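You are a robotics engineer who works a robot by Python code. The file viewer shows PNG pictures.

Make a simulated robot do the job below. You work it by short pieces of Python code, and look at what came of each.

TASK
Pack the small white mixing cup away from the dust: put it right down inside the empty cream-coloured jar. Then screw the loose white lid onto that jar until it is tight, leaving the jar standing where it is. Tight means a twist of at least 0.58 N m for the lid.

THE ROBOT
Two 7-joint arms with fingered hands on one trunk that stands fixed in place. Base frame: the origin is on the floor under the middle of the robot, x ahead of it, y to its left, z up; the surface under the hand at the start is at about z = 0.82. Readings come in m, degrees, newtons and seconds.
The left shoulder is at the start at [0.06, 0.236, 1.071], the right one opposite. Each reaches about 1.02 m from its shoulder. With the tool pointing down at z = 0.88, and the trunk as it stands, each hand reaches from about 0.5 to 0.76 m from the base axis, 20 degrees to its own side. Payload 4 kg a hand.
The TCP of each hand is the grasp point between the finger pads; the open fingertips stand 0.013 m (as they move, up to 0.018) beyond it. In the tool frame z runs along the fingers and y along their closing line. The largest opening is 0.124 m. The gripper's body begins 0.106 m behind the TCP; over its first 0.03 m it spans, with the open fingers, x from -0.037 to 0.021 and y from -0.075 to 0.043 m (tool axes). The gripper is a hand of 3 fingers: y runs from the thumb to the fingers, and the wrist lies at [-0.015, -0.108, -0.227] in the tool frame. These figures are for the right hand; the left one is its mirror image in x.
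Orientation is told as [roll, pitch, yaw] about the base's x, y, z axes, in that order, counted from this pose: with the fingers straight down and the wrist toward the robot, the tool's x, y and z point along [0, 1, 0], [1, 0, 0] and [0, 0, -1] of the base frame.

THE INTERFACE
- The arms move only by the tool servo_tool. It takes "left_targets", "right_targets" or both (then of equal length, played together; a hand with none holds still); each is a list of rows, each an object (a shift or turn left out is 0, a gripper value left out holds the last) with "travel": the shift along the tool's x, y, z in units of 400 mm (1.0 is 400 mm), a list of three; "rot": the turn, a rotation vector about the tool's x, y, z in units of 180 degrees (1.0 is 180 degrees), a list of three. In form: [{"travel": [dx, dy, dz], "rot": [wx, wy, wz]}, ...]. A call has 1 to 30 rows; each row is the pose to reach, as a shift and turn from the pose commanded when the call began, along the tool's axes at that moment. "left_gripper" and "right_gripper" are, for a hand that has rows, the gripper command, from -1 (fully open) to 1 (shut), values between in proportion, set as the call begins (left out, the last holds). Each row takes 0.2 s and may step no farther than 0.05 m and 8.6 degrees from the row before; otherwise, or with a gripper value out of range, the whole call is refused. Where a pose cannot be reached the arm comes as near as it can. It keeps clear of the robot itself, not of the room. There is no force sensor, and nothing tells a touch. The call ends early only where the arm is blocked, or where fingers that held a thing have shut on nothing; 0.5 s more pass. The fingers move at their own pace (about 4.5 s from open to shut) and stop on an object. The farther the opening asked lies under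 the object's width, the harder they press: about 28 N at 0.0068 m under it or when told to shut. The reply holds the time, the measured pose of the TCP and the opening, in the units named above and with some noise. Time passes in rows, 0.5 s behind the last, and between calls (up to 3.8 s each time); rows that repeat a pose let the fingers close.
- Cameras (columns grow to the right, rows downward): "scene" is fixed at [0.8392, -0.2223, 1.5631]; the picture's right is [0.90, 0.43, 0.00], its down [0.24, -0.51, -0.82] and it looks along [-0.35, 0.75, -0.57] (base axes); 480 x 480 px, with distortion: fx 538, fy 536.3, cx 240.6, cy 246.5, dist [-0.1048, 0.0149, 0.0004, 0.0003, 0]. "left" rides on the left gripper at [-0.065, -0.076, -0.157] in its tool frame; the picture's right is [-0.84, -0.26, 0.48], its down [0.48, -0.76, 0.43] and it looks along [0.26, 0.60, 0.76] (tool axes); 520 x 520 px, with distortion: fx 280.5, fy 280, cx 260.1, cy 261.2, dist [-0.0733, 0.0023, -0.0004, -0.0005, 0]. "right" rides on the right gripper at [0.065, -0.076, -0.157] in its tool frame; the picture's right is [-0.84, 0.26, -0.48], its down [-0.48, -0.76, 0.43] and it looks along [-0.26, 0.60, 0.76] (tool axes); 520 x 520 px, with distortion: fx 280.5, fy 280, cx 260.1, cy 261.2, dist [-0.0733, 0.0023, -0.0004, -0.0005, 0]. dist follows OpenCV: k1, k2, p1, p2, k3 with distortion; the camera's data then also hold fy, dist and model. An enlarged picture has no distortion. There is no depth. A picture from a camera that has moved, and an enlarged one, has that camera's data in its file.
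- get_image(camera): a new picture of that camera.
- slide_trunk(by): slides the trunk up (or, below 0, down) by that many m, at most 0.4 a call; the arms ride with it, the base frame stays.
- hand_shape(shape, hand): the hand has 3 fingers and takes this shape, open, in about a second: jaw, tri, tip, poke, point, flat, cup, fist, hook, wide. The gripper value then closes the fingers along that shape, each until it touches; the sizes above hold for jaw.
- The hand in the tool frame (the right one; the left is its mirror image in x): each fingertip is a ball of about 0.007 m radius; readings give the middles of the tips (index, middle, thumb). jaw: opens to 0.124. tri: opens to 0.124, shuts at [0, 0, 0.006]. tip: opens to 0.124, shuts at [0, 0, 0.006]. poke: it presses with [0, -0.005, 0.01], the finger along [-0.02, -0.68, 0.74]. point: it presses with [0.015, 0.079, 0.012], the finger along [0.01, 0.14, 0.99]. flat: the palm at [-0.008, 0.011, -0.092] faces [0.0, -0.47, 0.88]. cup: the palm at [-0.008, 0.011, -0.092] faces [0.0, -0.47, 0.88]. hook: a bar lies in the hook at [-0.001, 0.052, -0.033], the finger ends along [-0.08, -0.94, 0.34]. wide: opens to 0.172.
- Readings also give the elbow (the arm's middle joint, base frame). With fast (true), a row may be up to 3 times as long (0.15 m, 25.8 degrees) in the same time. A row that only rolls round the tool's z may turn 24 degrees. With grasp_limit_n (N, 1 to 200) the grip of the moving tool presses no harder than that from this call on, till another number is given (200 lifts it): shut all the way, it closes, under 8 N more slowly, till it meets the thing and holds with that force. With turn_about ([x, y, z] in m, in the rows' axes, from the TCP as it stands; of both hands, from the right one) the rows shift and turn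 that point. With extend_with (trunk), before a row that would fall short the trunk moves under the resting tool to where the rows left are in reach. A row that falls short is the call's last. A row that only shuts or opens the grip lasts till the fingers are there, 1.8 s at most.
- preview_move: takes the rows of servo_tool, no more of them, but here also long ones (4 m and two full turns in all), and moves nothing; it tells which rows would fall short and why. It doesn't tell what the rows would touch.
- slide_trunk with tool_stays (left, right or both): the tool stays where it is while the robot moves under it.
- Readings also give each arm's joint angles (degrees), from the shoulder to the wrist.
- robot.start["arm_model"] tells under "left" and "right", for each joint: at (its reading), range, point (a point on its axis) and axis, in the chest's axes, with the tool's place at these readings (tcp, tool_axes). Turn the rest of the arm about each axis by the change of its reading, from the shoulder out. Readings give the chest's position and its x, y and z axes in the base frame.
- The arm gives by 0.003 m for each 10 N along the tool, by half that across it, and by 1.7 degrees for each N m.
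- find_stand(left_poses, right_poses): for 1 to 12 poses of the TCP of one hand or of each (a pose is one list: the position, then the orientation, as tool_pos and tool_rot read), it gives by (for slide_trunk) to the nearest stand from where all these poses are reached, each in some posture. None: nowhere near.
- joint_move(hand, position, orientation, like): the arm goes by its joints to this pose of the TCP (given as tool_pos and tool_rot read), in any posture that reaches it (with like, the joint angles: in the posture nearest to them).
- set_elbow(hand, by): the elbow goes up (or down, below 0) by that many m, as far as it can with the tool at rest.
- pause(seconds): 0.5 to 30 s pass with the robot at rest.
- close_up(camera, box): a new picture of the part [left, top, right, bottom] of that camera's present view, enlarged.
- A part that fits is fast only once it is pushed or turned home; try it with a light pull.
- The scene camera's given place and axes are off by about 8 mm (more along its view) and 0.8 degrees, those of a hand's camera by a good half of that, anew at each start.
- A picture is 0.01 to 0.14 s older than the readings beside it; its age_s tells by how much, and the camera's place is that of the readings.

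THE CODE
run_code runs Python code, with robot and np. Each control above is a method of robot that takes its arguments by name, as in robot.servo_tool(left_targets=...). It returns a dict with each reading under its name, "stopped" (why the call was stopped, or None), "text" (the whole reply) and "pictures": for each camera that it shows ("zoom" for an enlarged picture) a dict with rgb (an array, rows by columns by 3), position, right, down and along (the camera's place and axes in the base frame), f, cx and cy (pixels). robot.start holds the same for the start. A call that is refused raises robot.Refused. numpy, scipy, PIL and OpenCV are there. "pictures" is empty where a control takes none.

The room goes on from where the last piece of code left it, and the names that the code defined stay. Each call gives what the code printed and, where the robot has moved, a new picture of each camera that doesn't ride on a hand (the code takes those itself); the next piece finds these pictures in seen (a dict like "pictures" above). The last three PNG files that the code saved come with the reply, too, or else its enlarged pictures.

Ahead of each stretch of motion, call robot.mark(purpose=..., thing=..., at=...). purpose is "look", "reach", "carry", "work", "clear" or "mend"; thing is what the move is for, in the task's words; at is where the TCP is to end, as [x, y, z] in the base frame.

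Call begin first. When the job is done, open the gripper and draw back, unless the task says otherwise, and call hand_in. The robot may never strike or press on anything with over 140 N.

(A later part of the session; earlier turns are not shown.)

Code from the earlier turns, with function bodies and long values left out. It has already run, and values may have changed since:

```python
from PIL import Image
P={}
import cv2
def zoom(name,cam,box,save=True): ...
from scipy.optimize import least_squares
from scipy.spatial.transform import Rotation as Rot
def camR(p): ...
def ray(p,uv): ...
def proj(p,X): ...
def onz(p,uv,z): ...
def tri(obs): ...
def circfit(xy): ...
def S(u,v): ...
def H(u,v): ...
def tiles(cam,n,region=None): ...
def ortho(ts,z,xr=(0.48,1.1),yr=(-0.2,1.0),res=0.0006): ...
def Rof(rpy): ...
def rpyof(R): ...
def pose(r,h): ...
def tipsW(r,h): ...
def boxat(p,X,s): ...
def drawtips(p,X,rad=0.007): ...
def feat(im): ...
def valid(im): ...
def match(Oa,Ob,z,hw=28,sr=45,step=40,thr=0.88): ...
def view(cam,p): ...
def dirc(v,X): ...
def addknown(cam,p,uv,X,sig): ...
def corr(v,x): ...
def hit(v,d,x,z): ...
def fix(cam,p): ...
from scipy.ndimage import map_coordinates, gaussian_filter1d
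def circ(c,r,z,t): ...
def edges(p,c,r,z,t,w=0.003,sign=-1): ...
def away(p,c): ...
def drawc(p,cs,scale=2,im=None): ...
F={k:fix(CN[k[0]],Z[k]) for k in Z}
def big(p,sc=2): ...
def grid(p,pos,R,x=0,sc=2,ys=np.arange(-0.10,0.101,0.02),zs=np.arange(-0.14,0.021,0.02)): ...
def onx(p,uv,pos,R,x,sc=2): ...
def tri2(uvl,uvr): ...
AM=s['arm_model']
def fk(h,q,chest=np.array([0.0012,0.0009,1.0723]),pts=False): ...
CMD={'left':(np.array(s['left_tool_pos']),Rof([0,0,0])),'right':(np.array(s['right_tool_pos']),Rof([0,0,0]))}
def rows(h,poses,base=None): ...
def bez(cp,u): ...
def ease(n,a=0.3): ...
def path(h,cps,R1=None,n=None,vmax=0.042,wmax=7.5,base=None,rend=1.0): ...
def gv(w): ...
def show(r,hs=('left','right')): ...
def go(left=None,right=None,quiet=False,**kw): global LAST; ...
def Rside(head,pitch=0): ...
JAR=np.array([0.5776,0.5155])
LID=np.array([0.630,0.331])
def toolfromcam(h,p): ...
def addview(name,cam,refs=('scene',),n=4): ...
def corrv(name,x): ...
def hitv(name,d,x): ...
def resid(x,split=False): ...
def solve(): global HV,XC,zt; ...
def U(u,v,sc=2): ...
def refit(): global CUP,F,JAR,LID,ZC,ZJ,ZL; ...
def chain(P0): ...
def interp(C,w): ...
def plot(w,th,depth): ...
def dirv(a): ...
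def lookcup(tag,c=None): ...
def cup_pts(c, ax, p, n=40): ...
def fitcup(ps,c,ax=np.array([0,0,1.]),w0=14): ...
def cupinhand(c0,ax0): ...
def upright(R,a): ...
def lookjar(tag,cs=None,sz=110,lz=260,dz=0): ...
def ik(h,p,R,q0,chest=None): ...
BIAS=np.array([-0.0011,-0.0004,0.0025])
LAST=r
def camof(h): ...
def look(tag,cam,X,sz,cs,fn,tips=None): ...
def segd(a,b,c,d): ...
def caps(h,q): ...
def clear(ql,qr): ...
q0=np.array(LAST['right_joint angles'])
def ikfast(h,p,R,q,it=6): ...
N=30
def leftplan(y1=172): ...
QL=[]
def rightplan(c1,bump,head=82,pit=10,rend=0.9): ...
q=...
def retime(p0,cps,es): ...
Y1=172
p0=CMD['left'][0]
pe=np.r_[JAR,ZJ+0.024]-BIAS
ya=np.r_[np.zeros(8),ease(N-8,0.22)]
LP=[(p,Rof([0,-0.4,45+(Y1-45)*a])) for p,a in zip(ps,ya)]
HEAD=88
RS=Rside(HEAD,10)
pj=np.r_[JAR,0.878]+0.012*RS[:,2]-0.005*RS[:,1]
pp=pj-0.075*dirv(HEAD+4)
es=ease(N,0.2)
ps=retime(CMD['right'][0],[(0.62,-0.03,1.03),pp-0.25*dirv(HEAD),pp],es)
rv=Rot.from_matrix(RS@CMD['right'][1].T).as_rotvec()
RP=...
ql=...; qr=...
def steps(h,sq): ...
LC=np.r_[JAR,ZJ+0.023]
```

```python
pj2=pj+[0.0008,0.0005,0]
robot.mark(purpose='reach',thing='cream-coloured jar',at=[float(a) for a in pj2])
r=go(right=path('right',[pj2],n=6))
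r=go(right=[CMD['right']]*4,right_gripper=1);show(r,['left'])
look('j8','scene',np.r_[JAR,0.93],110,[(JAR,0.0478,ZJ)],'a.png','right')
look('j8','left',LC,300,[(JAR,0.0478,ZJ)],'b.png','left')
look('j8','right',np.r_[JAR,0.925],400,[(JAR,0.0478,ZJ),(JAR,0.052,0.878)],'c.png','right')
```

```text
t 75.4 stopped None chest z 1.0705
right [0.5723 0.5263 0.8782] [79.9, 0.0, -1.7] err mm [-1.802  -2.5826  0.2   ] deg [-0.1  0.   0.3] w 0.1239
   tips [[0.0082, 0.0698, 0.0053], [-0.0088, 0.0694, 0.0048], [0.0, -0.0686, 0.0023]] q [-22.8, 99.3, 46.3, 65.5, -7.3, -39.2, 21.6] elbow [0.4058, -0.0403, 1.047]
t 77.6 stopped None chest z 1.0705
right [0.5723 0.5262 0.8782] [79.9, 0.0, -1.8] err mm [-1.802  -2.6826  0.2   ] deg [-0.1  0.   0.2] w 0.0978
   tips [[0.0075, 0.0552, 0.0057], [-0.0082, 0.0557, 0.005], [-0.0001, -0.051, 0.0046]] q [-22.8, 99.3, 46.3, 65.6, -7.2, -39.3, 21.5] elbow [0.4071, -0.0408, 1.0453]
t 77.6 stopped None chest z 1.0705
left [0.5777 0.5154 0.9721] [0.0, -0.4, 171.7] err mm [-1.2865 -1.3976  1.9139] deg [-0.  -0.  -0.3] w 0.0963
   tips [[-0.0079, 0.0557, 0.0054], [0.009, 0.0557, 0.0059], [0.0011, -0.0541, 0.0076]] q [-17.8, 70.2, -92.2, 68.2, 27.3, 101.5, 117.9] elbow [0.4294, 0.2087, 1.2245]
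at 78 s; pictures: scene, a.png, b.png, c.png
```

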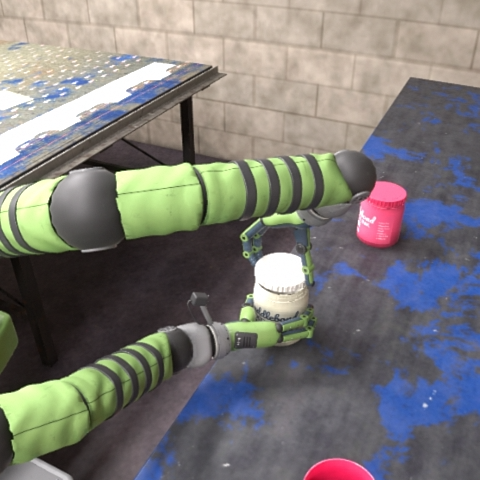

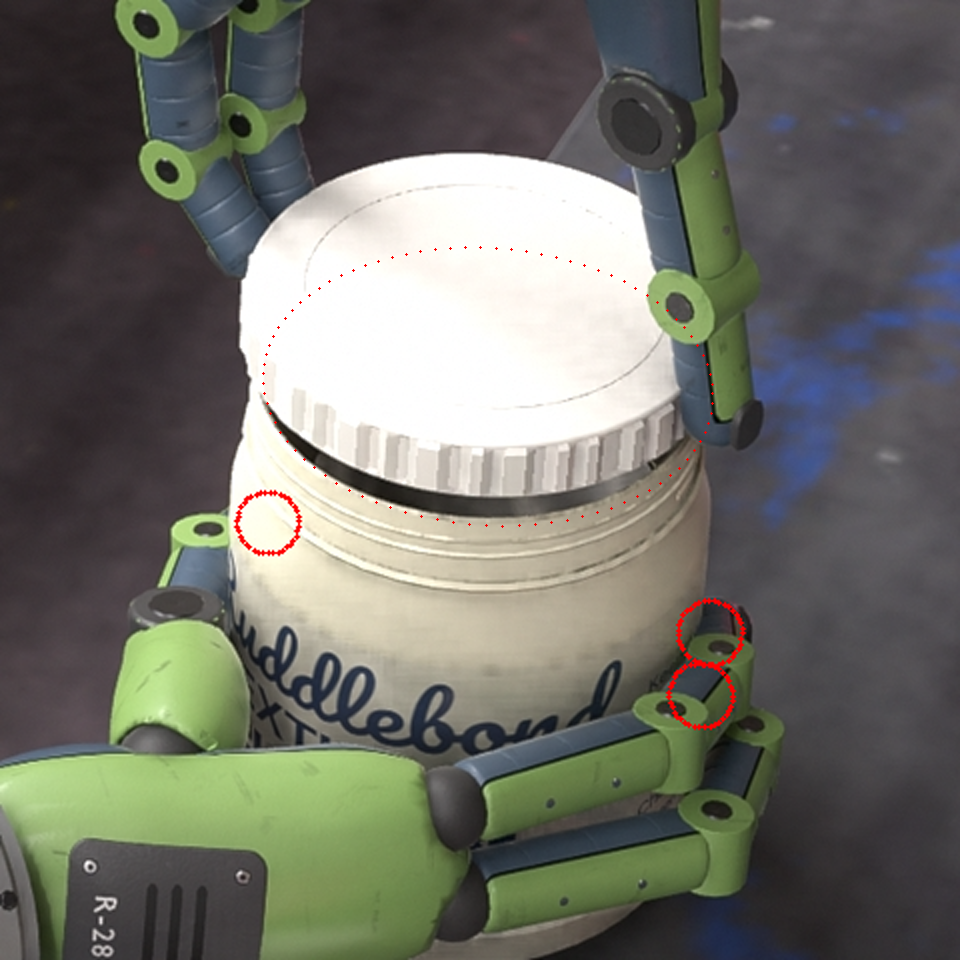

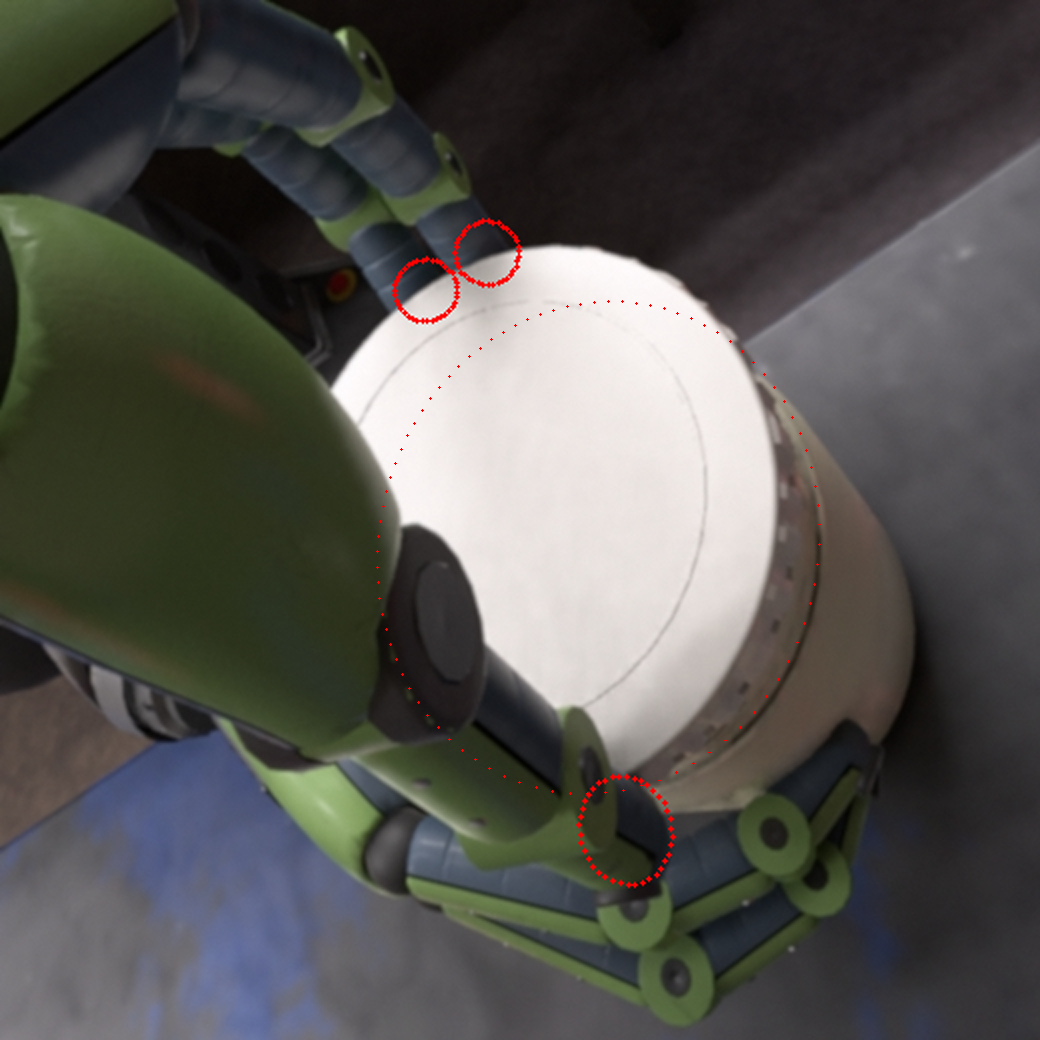

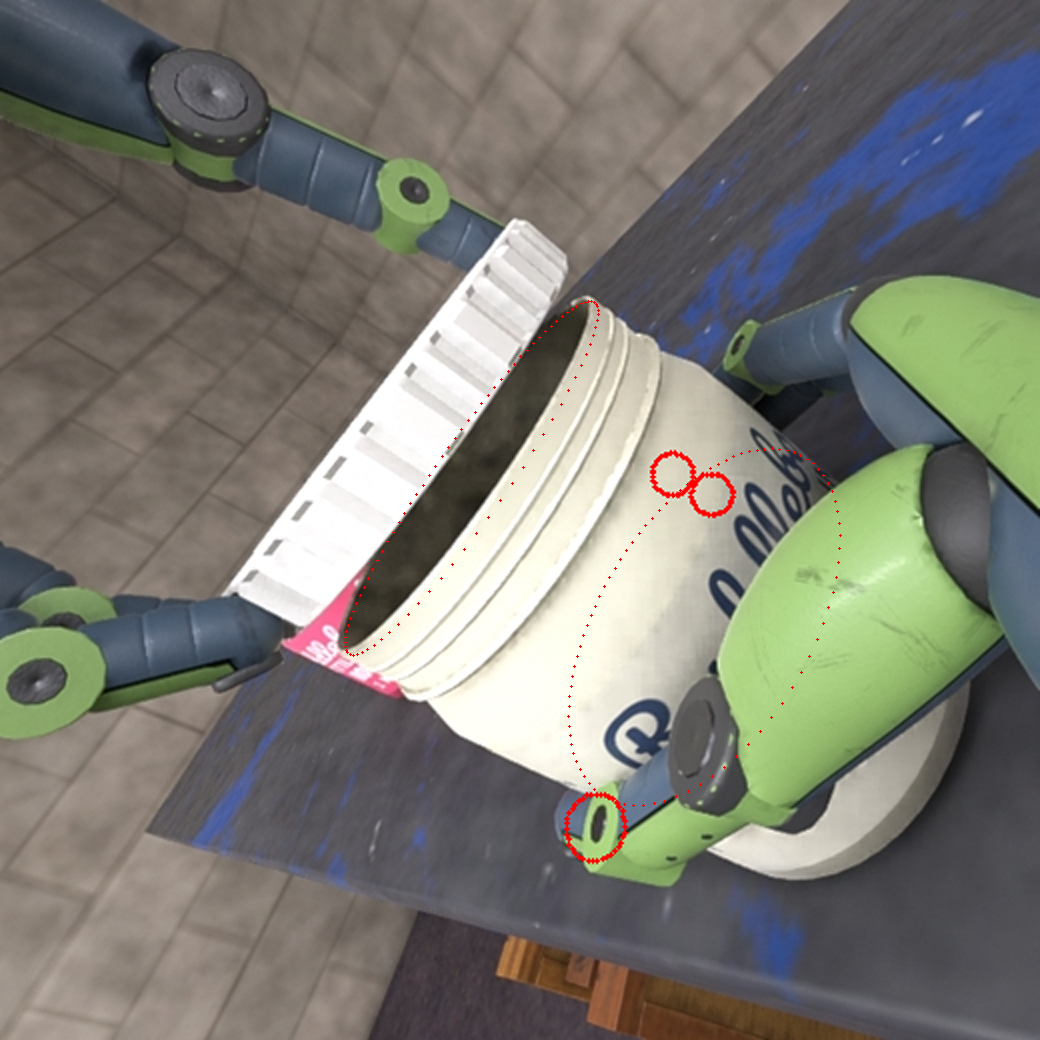

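```python
def AX(x): return np.r_[x[3:5],np.sqrt(max(1e-6,1-x[3]**2-x[4]**2))]
def ring3(x,r,dz,t):
    ax=AX(x);e1=np.cross([0,1,0],ax);e1/=np.linalg.norm(e1);e2=np.cross(ax,e1)
    u=np.outer(np.cos(t),e1)+np.outer(np.sin(t),e2);return x[:3]+dz*ax+r*u,u,np.cross(ax,u)
def fitrings(specs,x0,ws=(12,6,3),free=5,verbose=False):
    # specs: (picture, radius, dz, angles, kind); kind: 'line' thin dark line, 'edge' bright inside
    x=np.array(x0,float)
    for w in ws:
        D=[]
        for p,r,dz,t,kind in specs:
            X,u,tn=ring3(x,r,dz,t);uv=proj(p,X);tt=proj(p,X+1e-4*tn)-uv;n=np.c_[tt[:,1],-tt[:,0]];n/=np.linalg.norm(n,axis=1)[:,None]
            n*=np.sign(((proj(p,X+1e-4*u)-uv)*n).sum(1))[:,None]
            g=p['rgb'].astype(float).min(2);ss=np.linspace(-w,w,8*w+1);Q=uv[:,None]+ss[None,:,None]*n[:,None]
            tu=np.c_[-n[:,1],n[:,0]]
            v=np.mean([map_coordinates(g,[Q[...,1]+k*tu[:,1,None],Q[...,0]+k*tu[:,0,None]],order=1,mode='nearest') for k in(-2,-1,0,1,2)],0)
            if kind=='line': d=gaussian_filter1d(v,4,axis=1,order=2,truncate=6);ok=(d.max(1)>0.1)&(v.min(1)>120)
            else: d=-gaussian_filter1d(v,3,axis=1,order=1);ok=d.max(1)>4
            k=d.argmax(1);D.append((Q[np.arange(len(k)),k],n,ok))
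        f=lambda y:np.concatenate([((proj(sp[0],ring3(np.r_[y,x[free:]],*sp[1:4])[0])-q)*n).sum(1)[ok] for sp,(q,n,ok) in zip(specs,D)])
        o=least_squares(f,x[:free],loss='soft_l1' if w>6 else 'cauchy',f_scale=0.7,x_scale=0.001);x[:free]=o.x
    return x,round(float(np.median(abs(o.fun))),2),[int(d[2].sum()) for d in D]
def drawr(p,rs,fn):
    im=big(p)
    for x,r,dz in rs:
        for q in proj(p,ring3(x,r,dz,np.linspace(0,2*np.pi,90))[0]): cv2.circle(im,(int(round(q[0]*2+.5)),int(round(q[1]*2+.5))),1,(255,0,0),-1)
    Image.fromarray(im).save(fn)
TT=np.linspace(0,2*np.pi,120,endpoint=False)
rr=circfit(onz(F['s_lid'],[U(*q) for q in [(215,430),(300,280),(460,234),(640,282),(745,440),(680,595),(490,663),(300,595)]],ZL));print(rr);RR_=rr[2]
def lidspecs(p,x,half=1.0): return [(p,RR_,0,TT,'line'),(p,0.0502,-0.0002,away(p,x)+np.linspace(-half,half,40),'edge')]
def pr(n,o): print(n,o[0][:3],np.degrees(o[0][3:5]).round(2),o[1:])
pr('table lid s',fitrings(lidspecs(F['s_lid'],LID),np.r_[LID,ZL,0,0]))
pr('table lid l',fitrings(lidspecs(F['ll5'],LID,0.5),np.r_[LID,ZL,0,0]))
for tag in ['j7','j8']:
    x0=np.r_[0.576,0.5155,0.9715,0.05,-0.04]
    for nm,sp in [('s',lidspecs(F['s'+tag],x0,0.8)),('l',lidspecs(F['l'+tag],x0,0.5))]:
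        o=fitrings(sp,x0);pr(tag+nm,o)
        if tag=='j8': drawr(F[nm+tag],[(o[0],RR_,0),(o[0],0.05,0),(o[0],0.0508,-0.0122)],nm+'.png')
        if tag=='j8' and nm=='s': xs_=o[0]
drawr(F['rj8'],[(xs_,0.05,0),(xs_,0.0508,-0.0122),(np.r_[JAR+[-0.0023,-0.0005],ZJ,0,0],0.0478,0)],'c.png')
```

```text
(np.float64(0.6300361324640269), np.float64(0.3316683188098559), np.float64(0.038287845694377994), np.float64(0.0002413534296002136))
table lid s [0.6294 0.3329 0.832 ] [0.64 0.17] (0.15, [99, 40])
table lid l [0.631  0.3305 0.8324] [ 0.37 -1.63] (0.1, [25, 24])
j7s [0.5899 0.4683 1.0038] [ 0.31 -4.77] (0.66, [61, 39])
j7l [0.5762 0.5155 0.9725] [1.51 1.85] (0.24, [67, 18])
j8s [0.5748 0.5206 0.9684] [ 1.47 -0.23] (0.01, [70, 38])
j8l [0.5767 0.513  0.9725] [1.1 0.6] (0.2, [67, 19])
at 78 s; pictures: s.png, l.png, c.png
```

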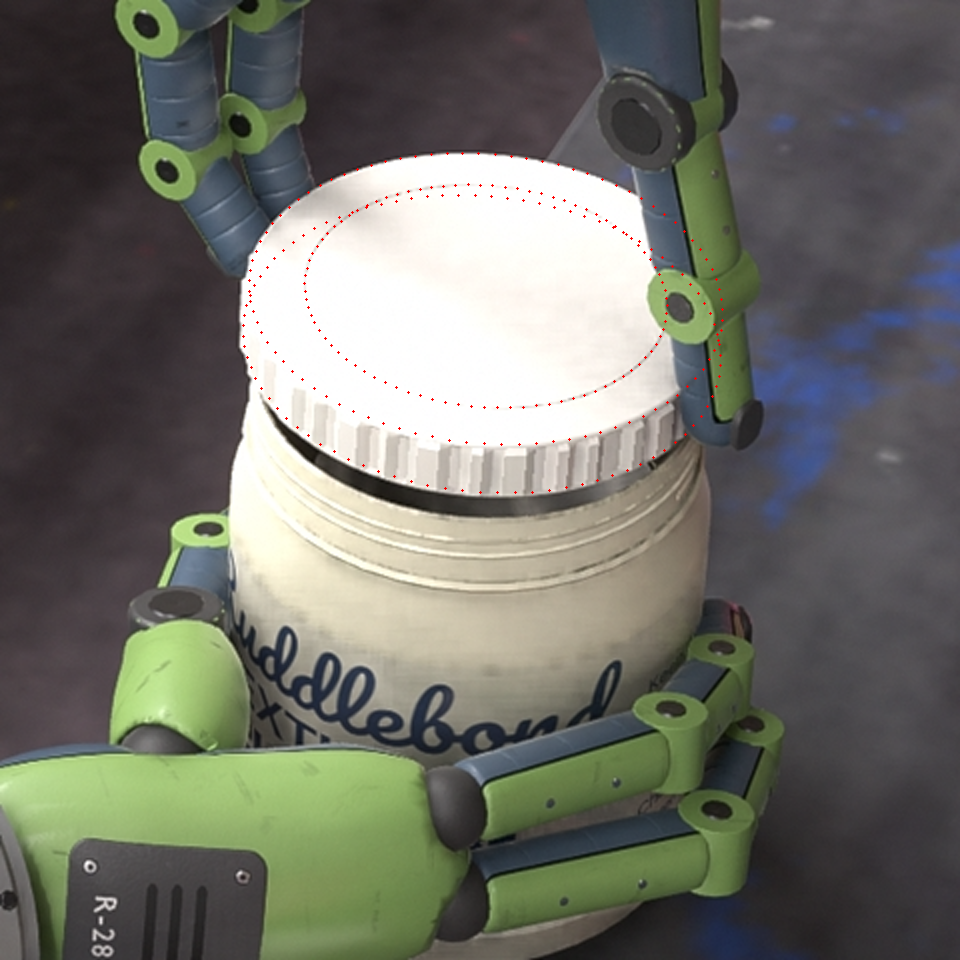

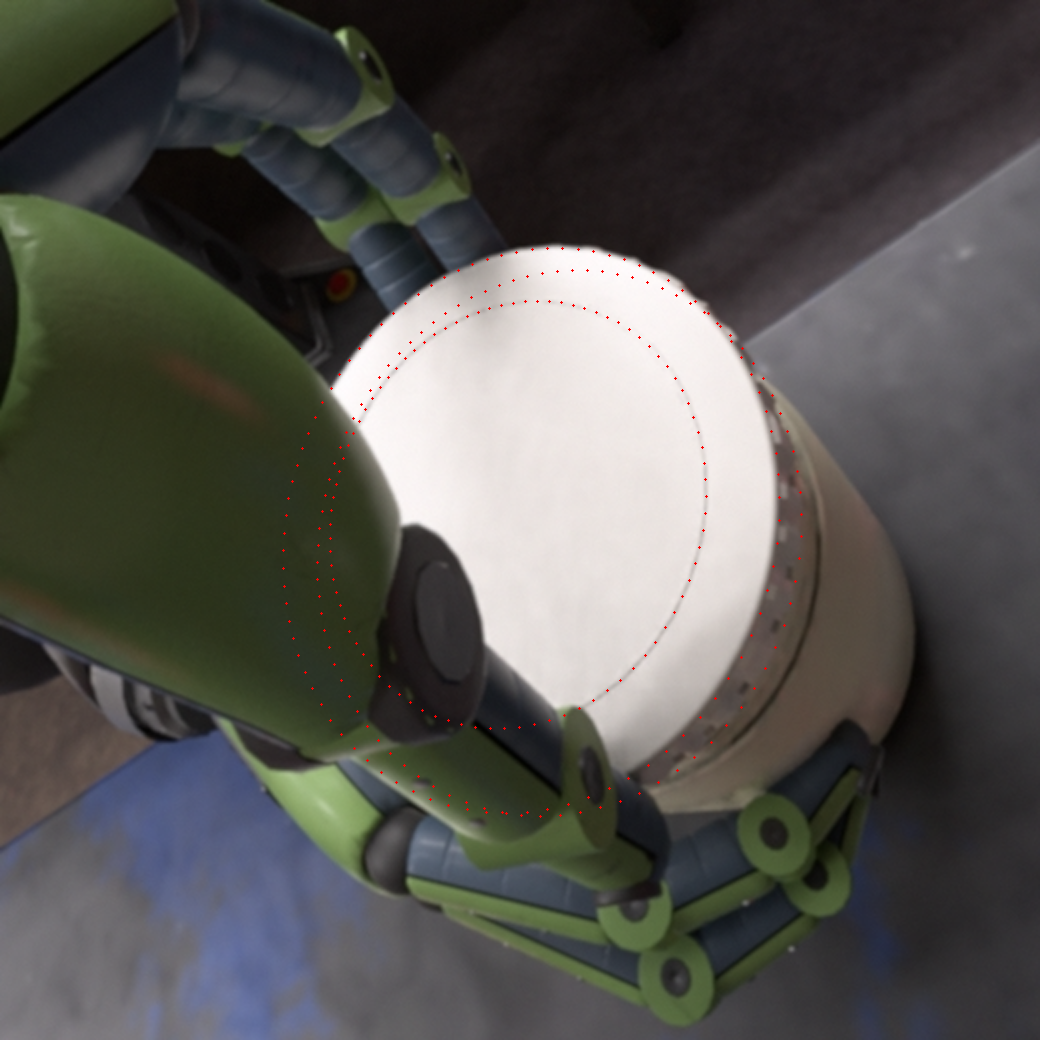

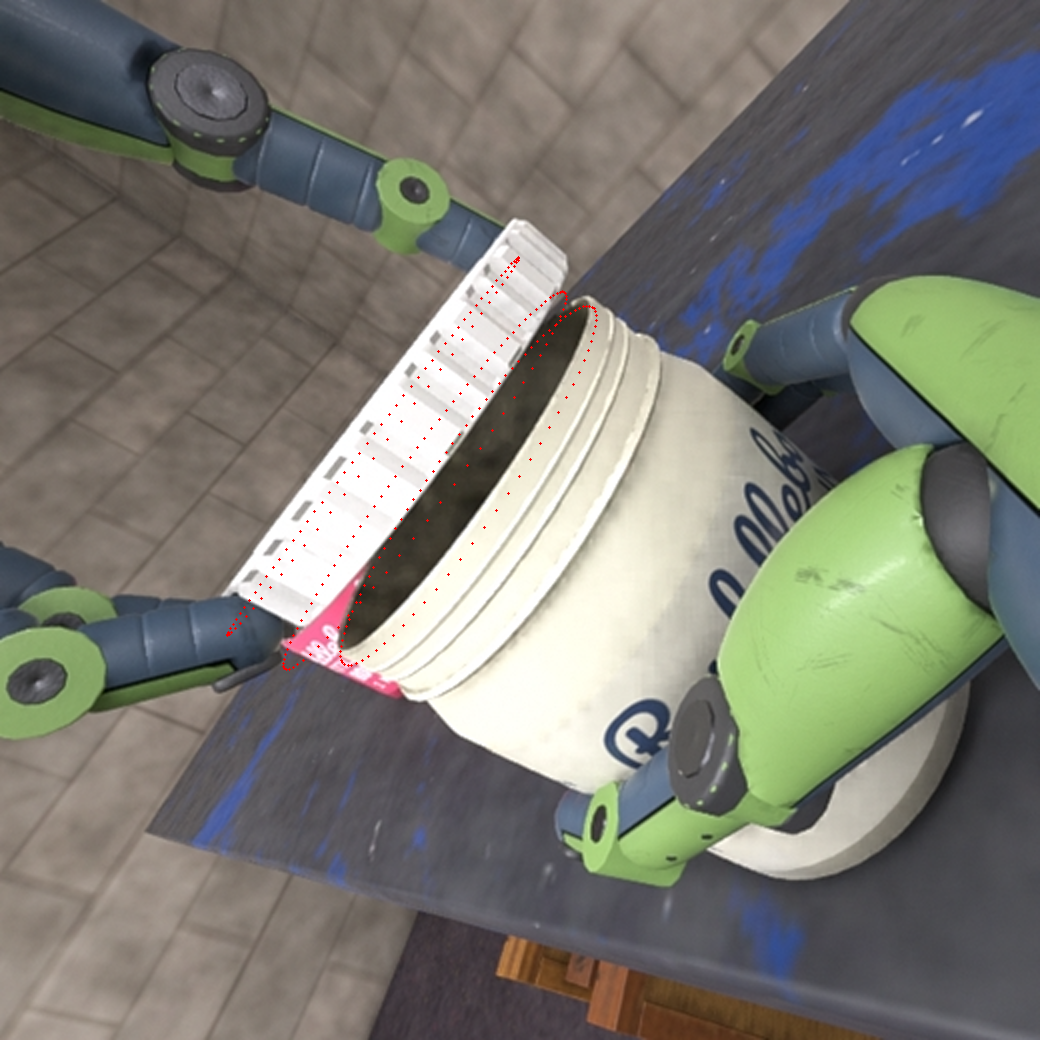

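```python
def az(p,uv): d=ray(p,[U(*q) for q in uv]);return np.arctan2(d[:,1],d[:,0])
p=F['rj8']
for nm,uv,r_ in [('lid',[(562,258),(298,626)],0.0513),('jar',[(587,296),(345,652)],0.0478),('bead',[(648,335),(415,701)],0.0495)]:
    a=az(p,uv);d=r_/np.sin(abs(a[1]-a[0])/2);print(nm,np.degrees(a.mean()),d,p['position'][:2]+d*np.array([np.cos(a.mean()),np.sin(a.mean())]))
p0,Ra=CMD['left']
Rn=Rot.from_rotvec(np.radians([0.0,-1.25,0])).as_matrix()@Ra
pn=p0+[-0.0007,-0.0003,-0.014]
robot.mark(purpose='carry',thing='loose white lid',at=[float(a) for a in pn-[0,0,0.003]])
r=go(left=path('left',[pn+[0,0,0.011],pn],Rn,n=5,rend=0.4))
JAR2=np.array([0.5758,0.5154])
def look3(tag):
    look(tag,'scene',np.r_[JAR,0.935],90,[],'a.png');look(tag,'right',np.r_[JAR,0.945],260,[],'c.png')
look3('j9')
```

```text
lid 56.72572494540993 0.16383126948326093 [0.5835 0.5216]
jar 57.39163266941484 0.1563142973747881 [0.5778 0.5163]
bead 57.5100626410595 0.1541370990755665 [0.5764 0.5146]
t 79.1 stopped None chest z 1.0704
left [0.5764 0.5161 0.958 ] [-0.1, 0.7, 171.9] err mm [-1.8865 -0.3976  1.8139] deg [-0.05  0.15 -0.1 ] w 0.0962
   tips [[-0.0079, 0.0557, 0.0054], [0.0087, 0.055, 0.0066], [0.0011, -0.0541, 0.0076]] q [-18.1, 70.6, -91.6, 70.2, 28.4, 99.1, 118.1] elbow [0.4296, 0.2102, 1.2223]
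at 79 s; pictures: scene, a.png, c.png
```

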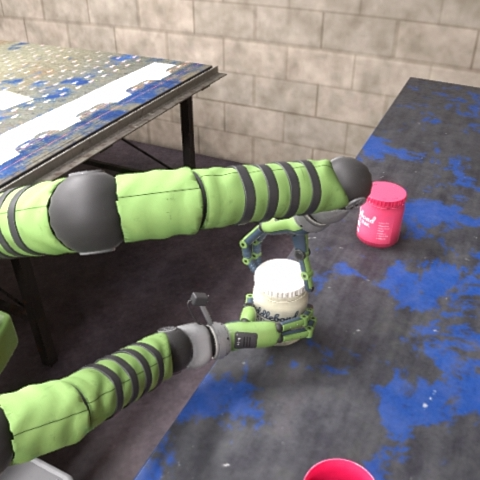

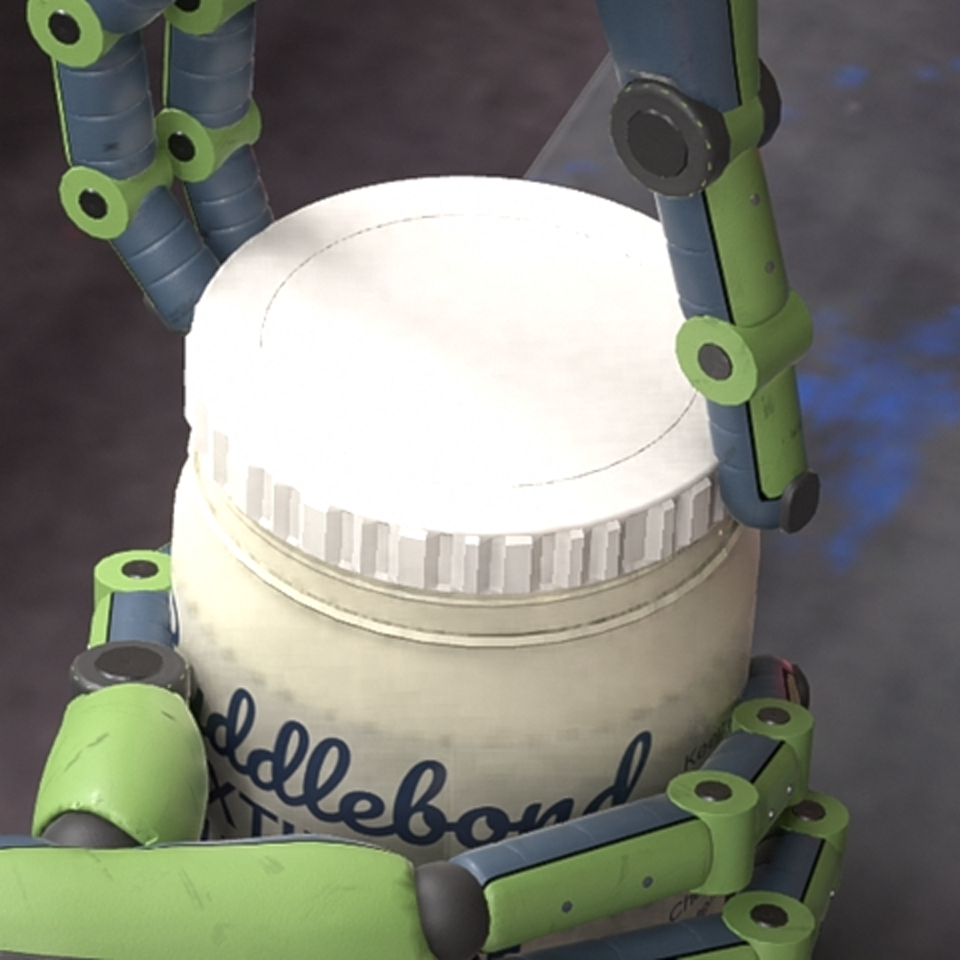

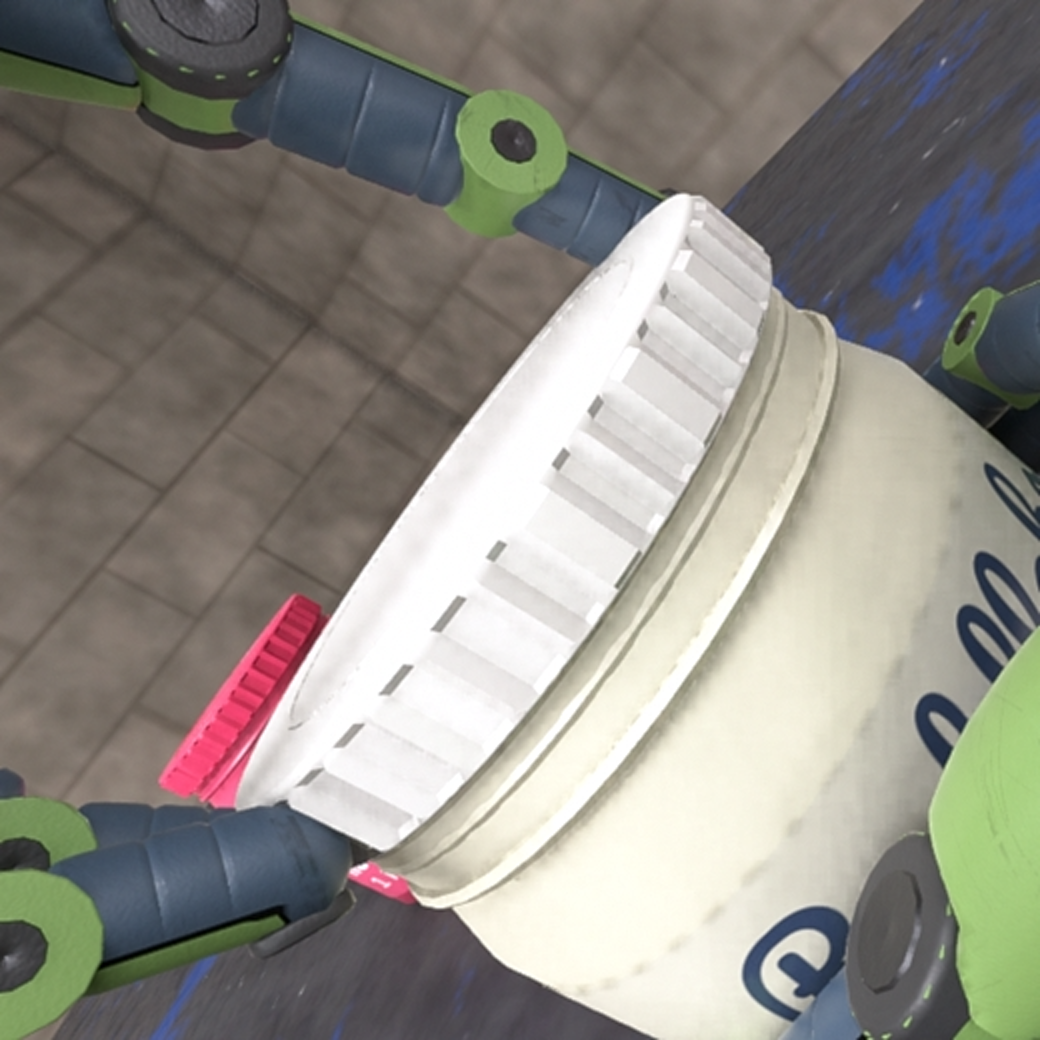

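```python
def unwrap(p,c=JAR2+[0.0012,0.0],rad=0.0503):
    a0=away(p,c)+np.pi;A,Zz=np.meshgrid(a0+np.radians(np.linspace(-62,62,1100)),np.linspace(0.962,0.926,360))
    uv=proj(p,np.c_[c[0]+rad*np.cos(A.ravel()),c[1]+rad*np.sin(A.ravel()),Zz.ravel()]).astype(np.float32)
    im=cv2.remap(p['rgb'],uv[:,0].reshape(A.shape),uv[:,1].reshape(A.shape),cv2.INTER_CUBIC)
    for z in np.arange(0.93,0.961,0.005):
        y=int((0.962-z)*1e4);im[y,::8]=(255,0,0);cv2.putText(im,f'{z:.3f}',(2,y-2),0,0.4,(255,0,0))
    return im
LO=np.array([0.0004,0.0011,0])
TURN=0
def screw(deg,dz,n,pre=0):
    global TURN
    p0,Ra=CMD['left'];c=p0+Ra@LO;out=[]
    if pre: out=[(p0+[0,0,pre*f],Ra) for f in(0.6,1)]
    for e in ease(n,0.25):
        R=Rot.from_rotvec([0,0,-np.radians(deg)*e]).as_matrix()@Ra;out.append((c-R@LO+[0,0,pre+dz*e],R))
    TURN+=deg
    return out
robot.mark(purpose='work',thing='loose white lid',at=[float(a) for a in CMD['left'][0]-[0,0,0.006]])
r=go(left=screw(60,-0.0005,11,pre=-0.004));show(r,['right'])
look3('j10')
Image.fromarray(np.vstack([unwrap(F['rj9']),unwrap(F['rj10'])])).save('u.png')
```

```text
t 82.2 stopped None chest z 1.0718
left [0.5772 0.5148 0.9532] [0.1, 0.7, 112.3] err mm [-0.7245 -0.5847  1.5139] deg [0.02 0.31 0.3 ] w 0.0951
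   tips [[-0.0079, 0.0537, 0.0046], [0.0095, 0.0538, 0.0063], [-0.0004, -0.0551, 0.0071]] q [-35.1, 64.3, -88.5, 95.0, 16.0, 53.4, 74.5] elbow [0.3767, 0.1326, 1.2911]
t 82.2 stopped None chest z 1.0718
right [0.5722 0.526  0.8781] [80.0, -0.2, -2.2] err mm [-1.902  -2.8826  0.1   ] deg [-0.01 -0.2  -0.2 ] w 0.0958
   tips [[0.008, 0.0531, 0.0058], [-0.0096, 0.0547, 0.005], [0.0005, -0.0499, 0.0049]] q [-22.9, 99.5, 46.3, 65.4, -7.5, -39.5, 21.6] elbow [0.4047, -0.0372, 1.0439]
at 82 s; pictures: scene, a.png, c.png, u.png
```

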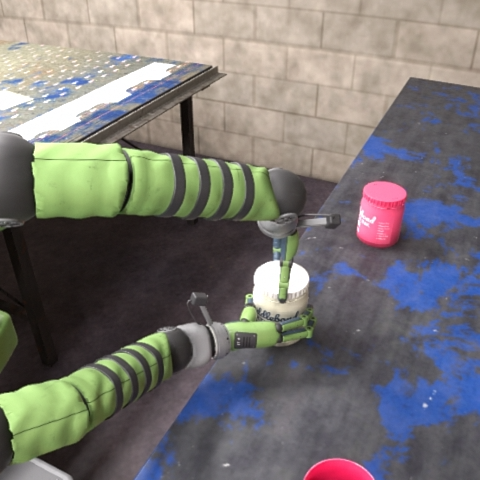

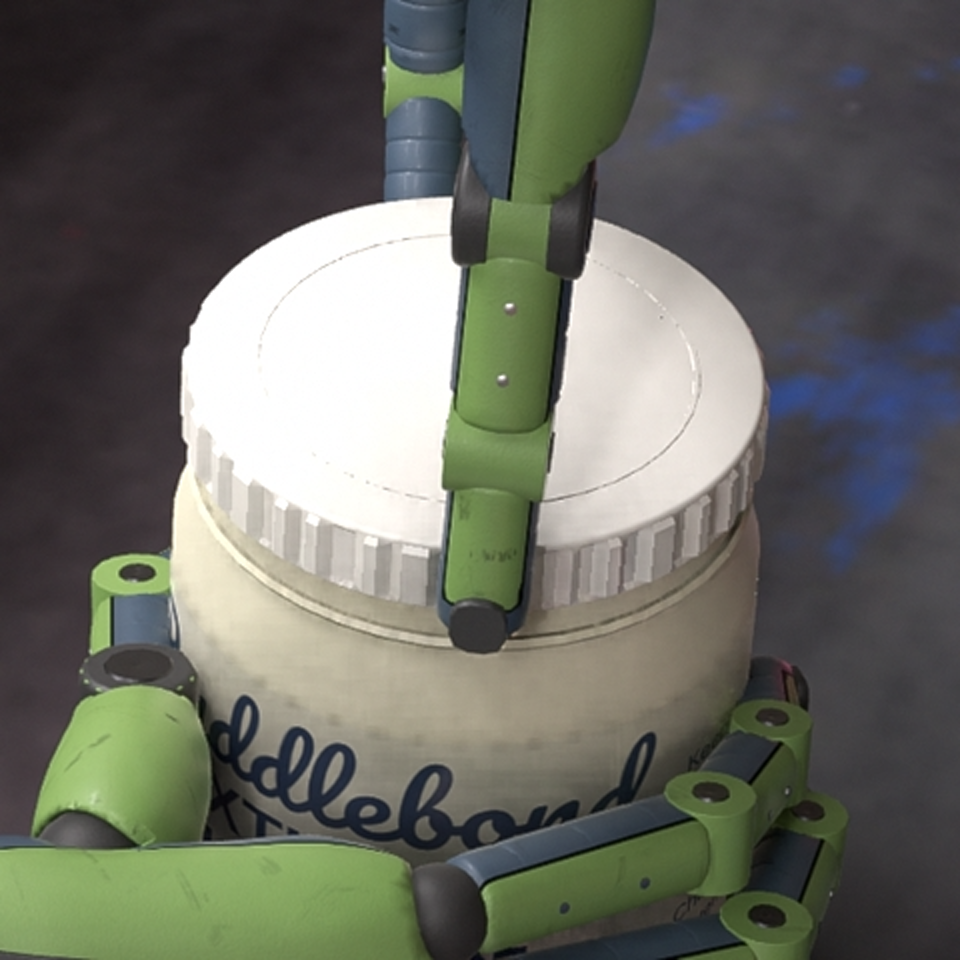

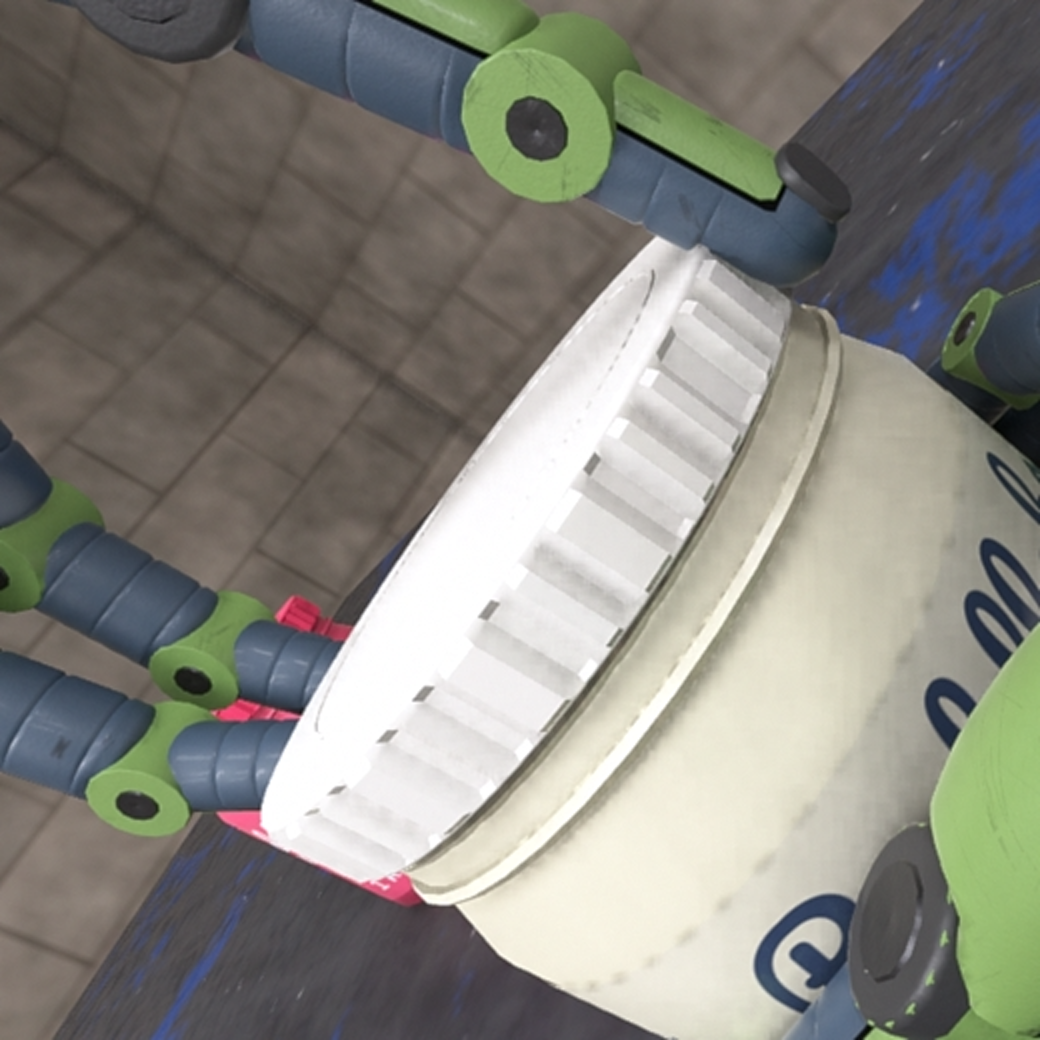

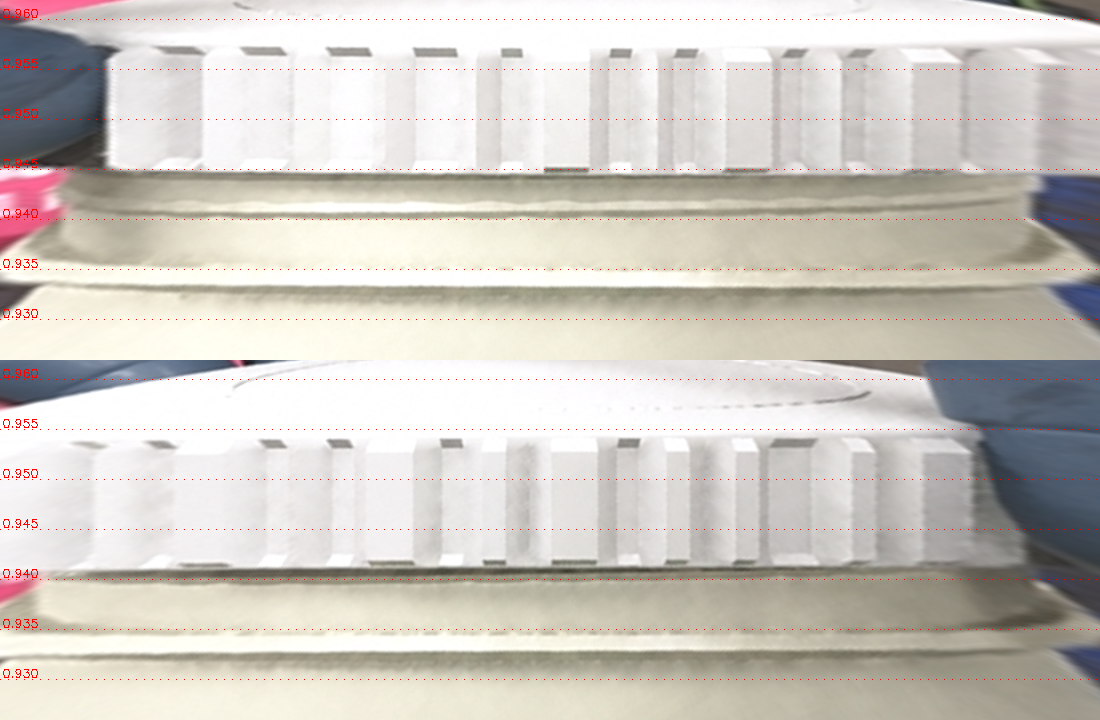

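```python
r=go(left=screw(120,-0.001,20));show(r,['right'])
look3('j11')
Image.fromarray(np.vstack([unwrap(F['rj10']),unwrap(F['rj11'])])).save('u.png')
```

```text
t 86.5 stopped None chest z 1.0713
left [0.5749 0.5159 0.953 ] [0.0, 0.7, -7.8] err mm [-1.0968 -0.1116  2.3139] deg [ 0.15 -0.16  0.2 ] w 0.0951
   tips [[-0.0079, 0.0537, 0.0046], [0.0091, 0.0545, 0.0055], [-0.0004, -0.0551, 0.0071]] q [38.6, 15.7, 8.8, 106.1, 14.1, 21.2, -56.8] elbow [0.1755, 0.4446, 1.391]
t 86.5 stopped None chest z 1.0713
right [0.5725 0.5263 0.8782] [79.9, -0.2, -2.2] err mm [-1.602  -2.5826  0.2   ] deg [-0.11 -0.2  -0.2 ] w 0.0959
   tips [[0.008, 0.0531, 0.0058], [-0.0096, 0.0547, 0.005], [0.0011, -0.0503, 0.0036]] q [-22.8, 99.4, 46.3, 65.5, -7.3, -39.5, 21.5] elbow [0.4047, -0.0372, 1.0439]
at 87 s; pictures: scene, a.png, c.png, u.png
```

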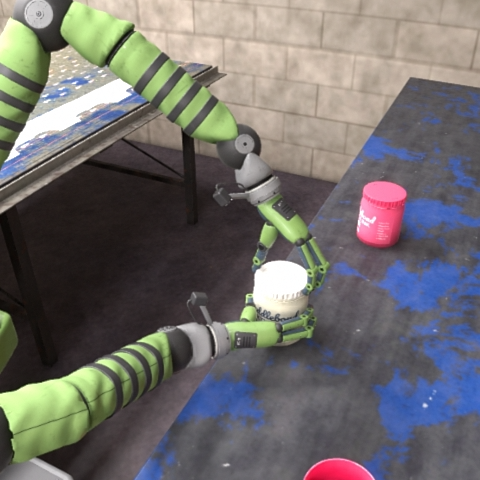

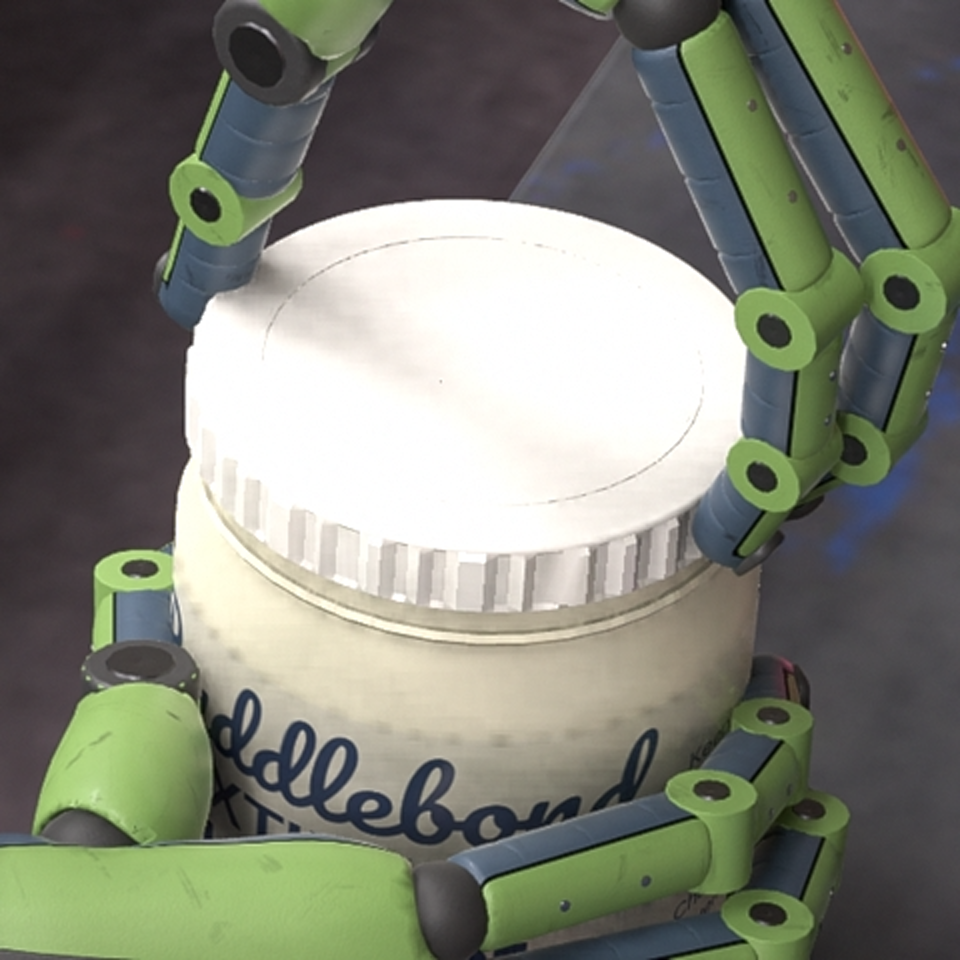

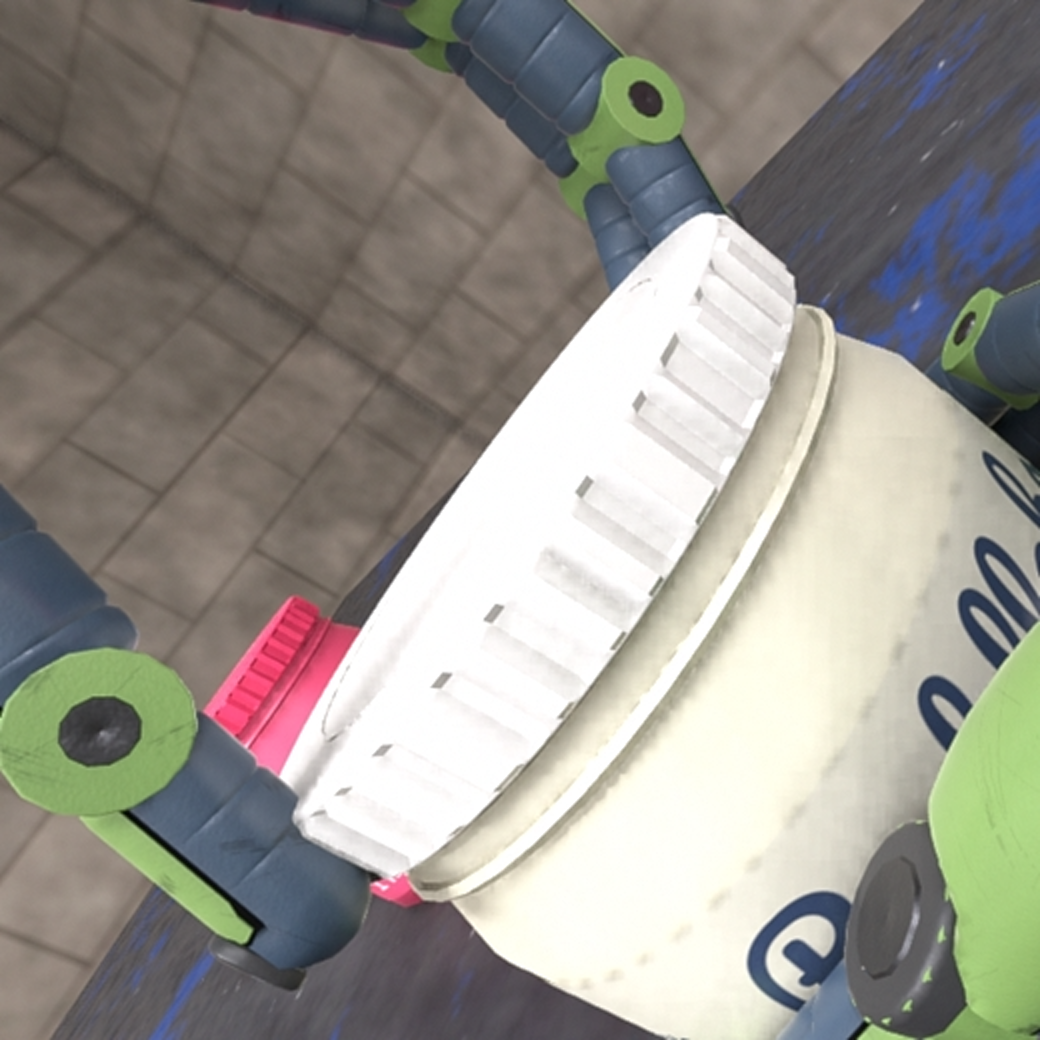

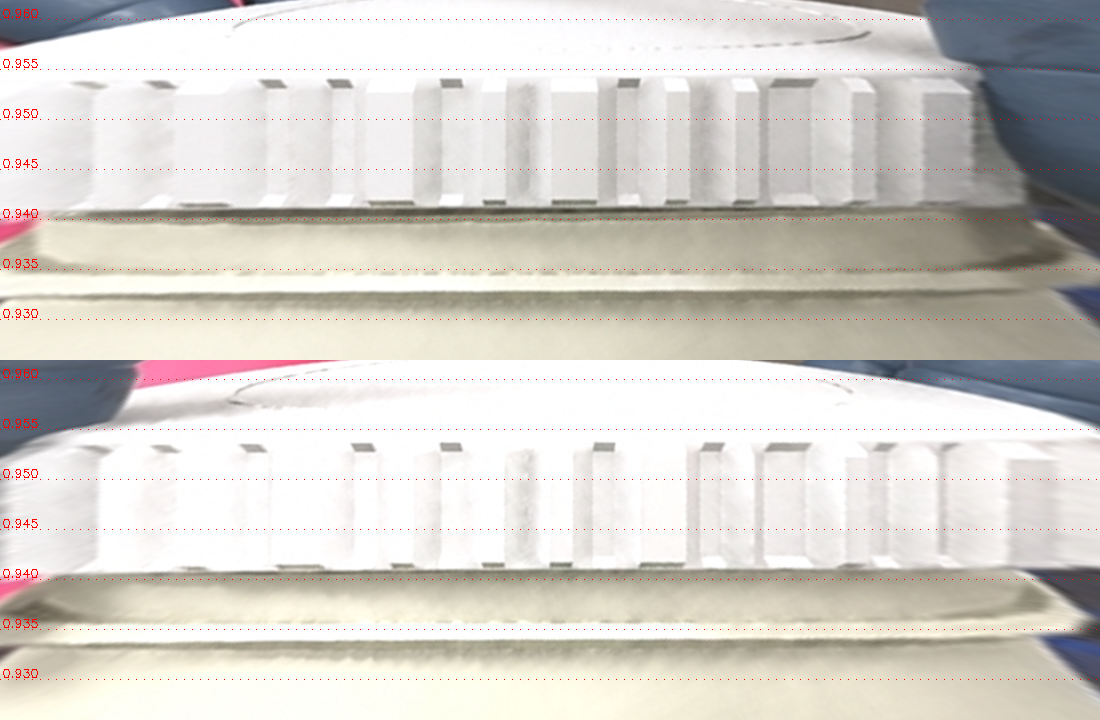

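```python
ps_=look('pk','scene',onz(fix('scene',P['scene']),[(383,205)],0.93)[0],70,[],'a.png')
c=onz(fix('scene',P['scene']),[(384.5,191.5)],0.951)[0];print(c)
p=look('pk','right',c-[0,0,0.01],70,[],None)
Image.fromarray(np.vstack([unwrap(F['rj11']),unwrap(p,c[:2])])).save('u.png')
```

```text
[0.674  0.9288 0.951 ]
at 87 s; pictures: a.png, u.png
```

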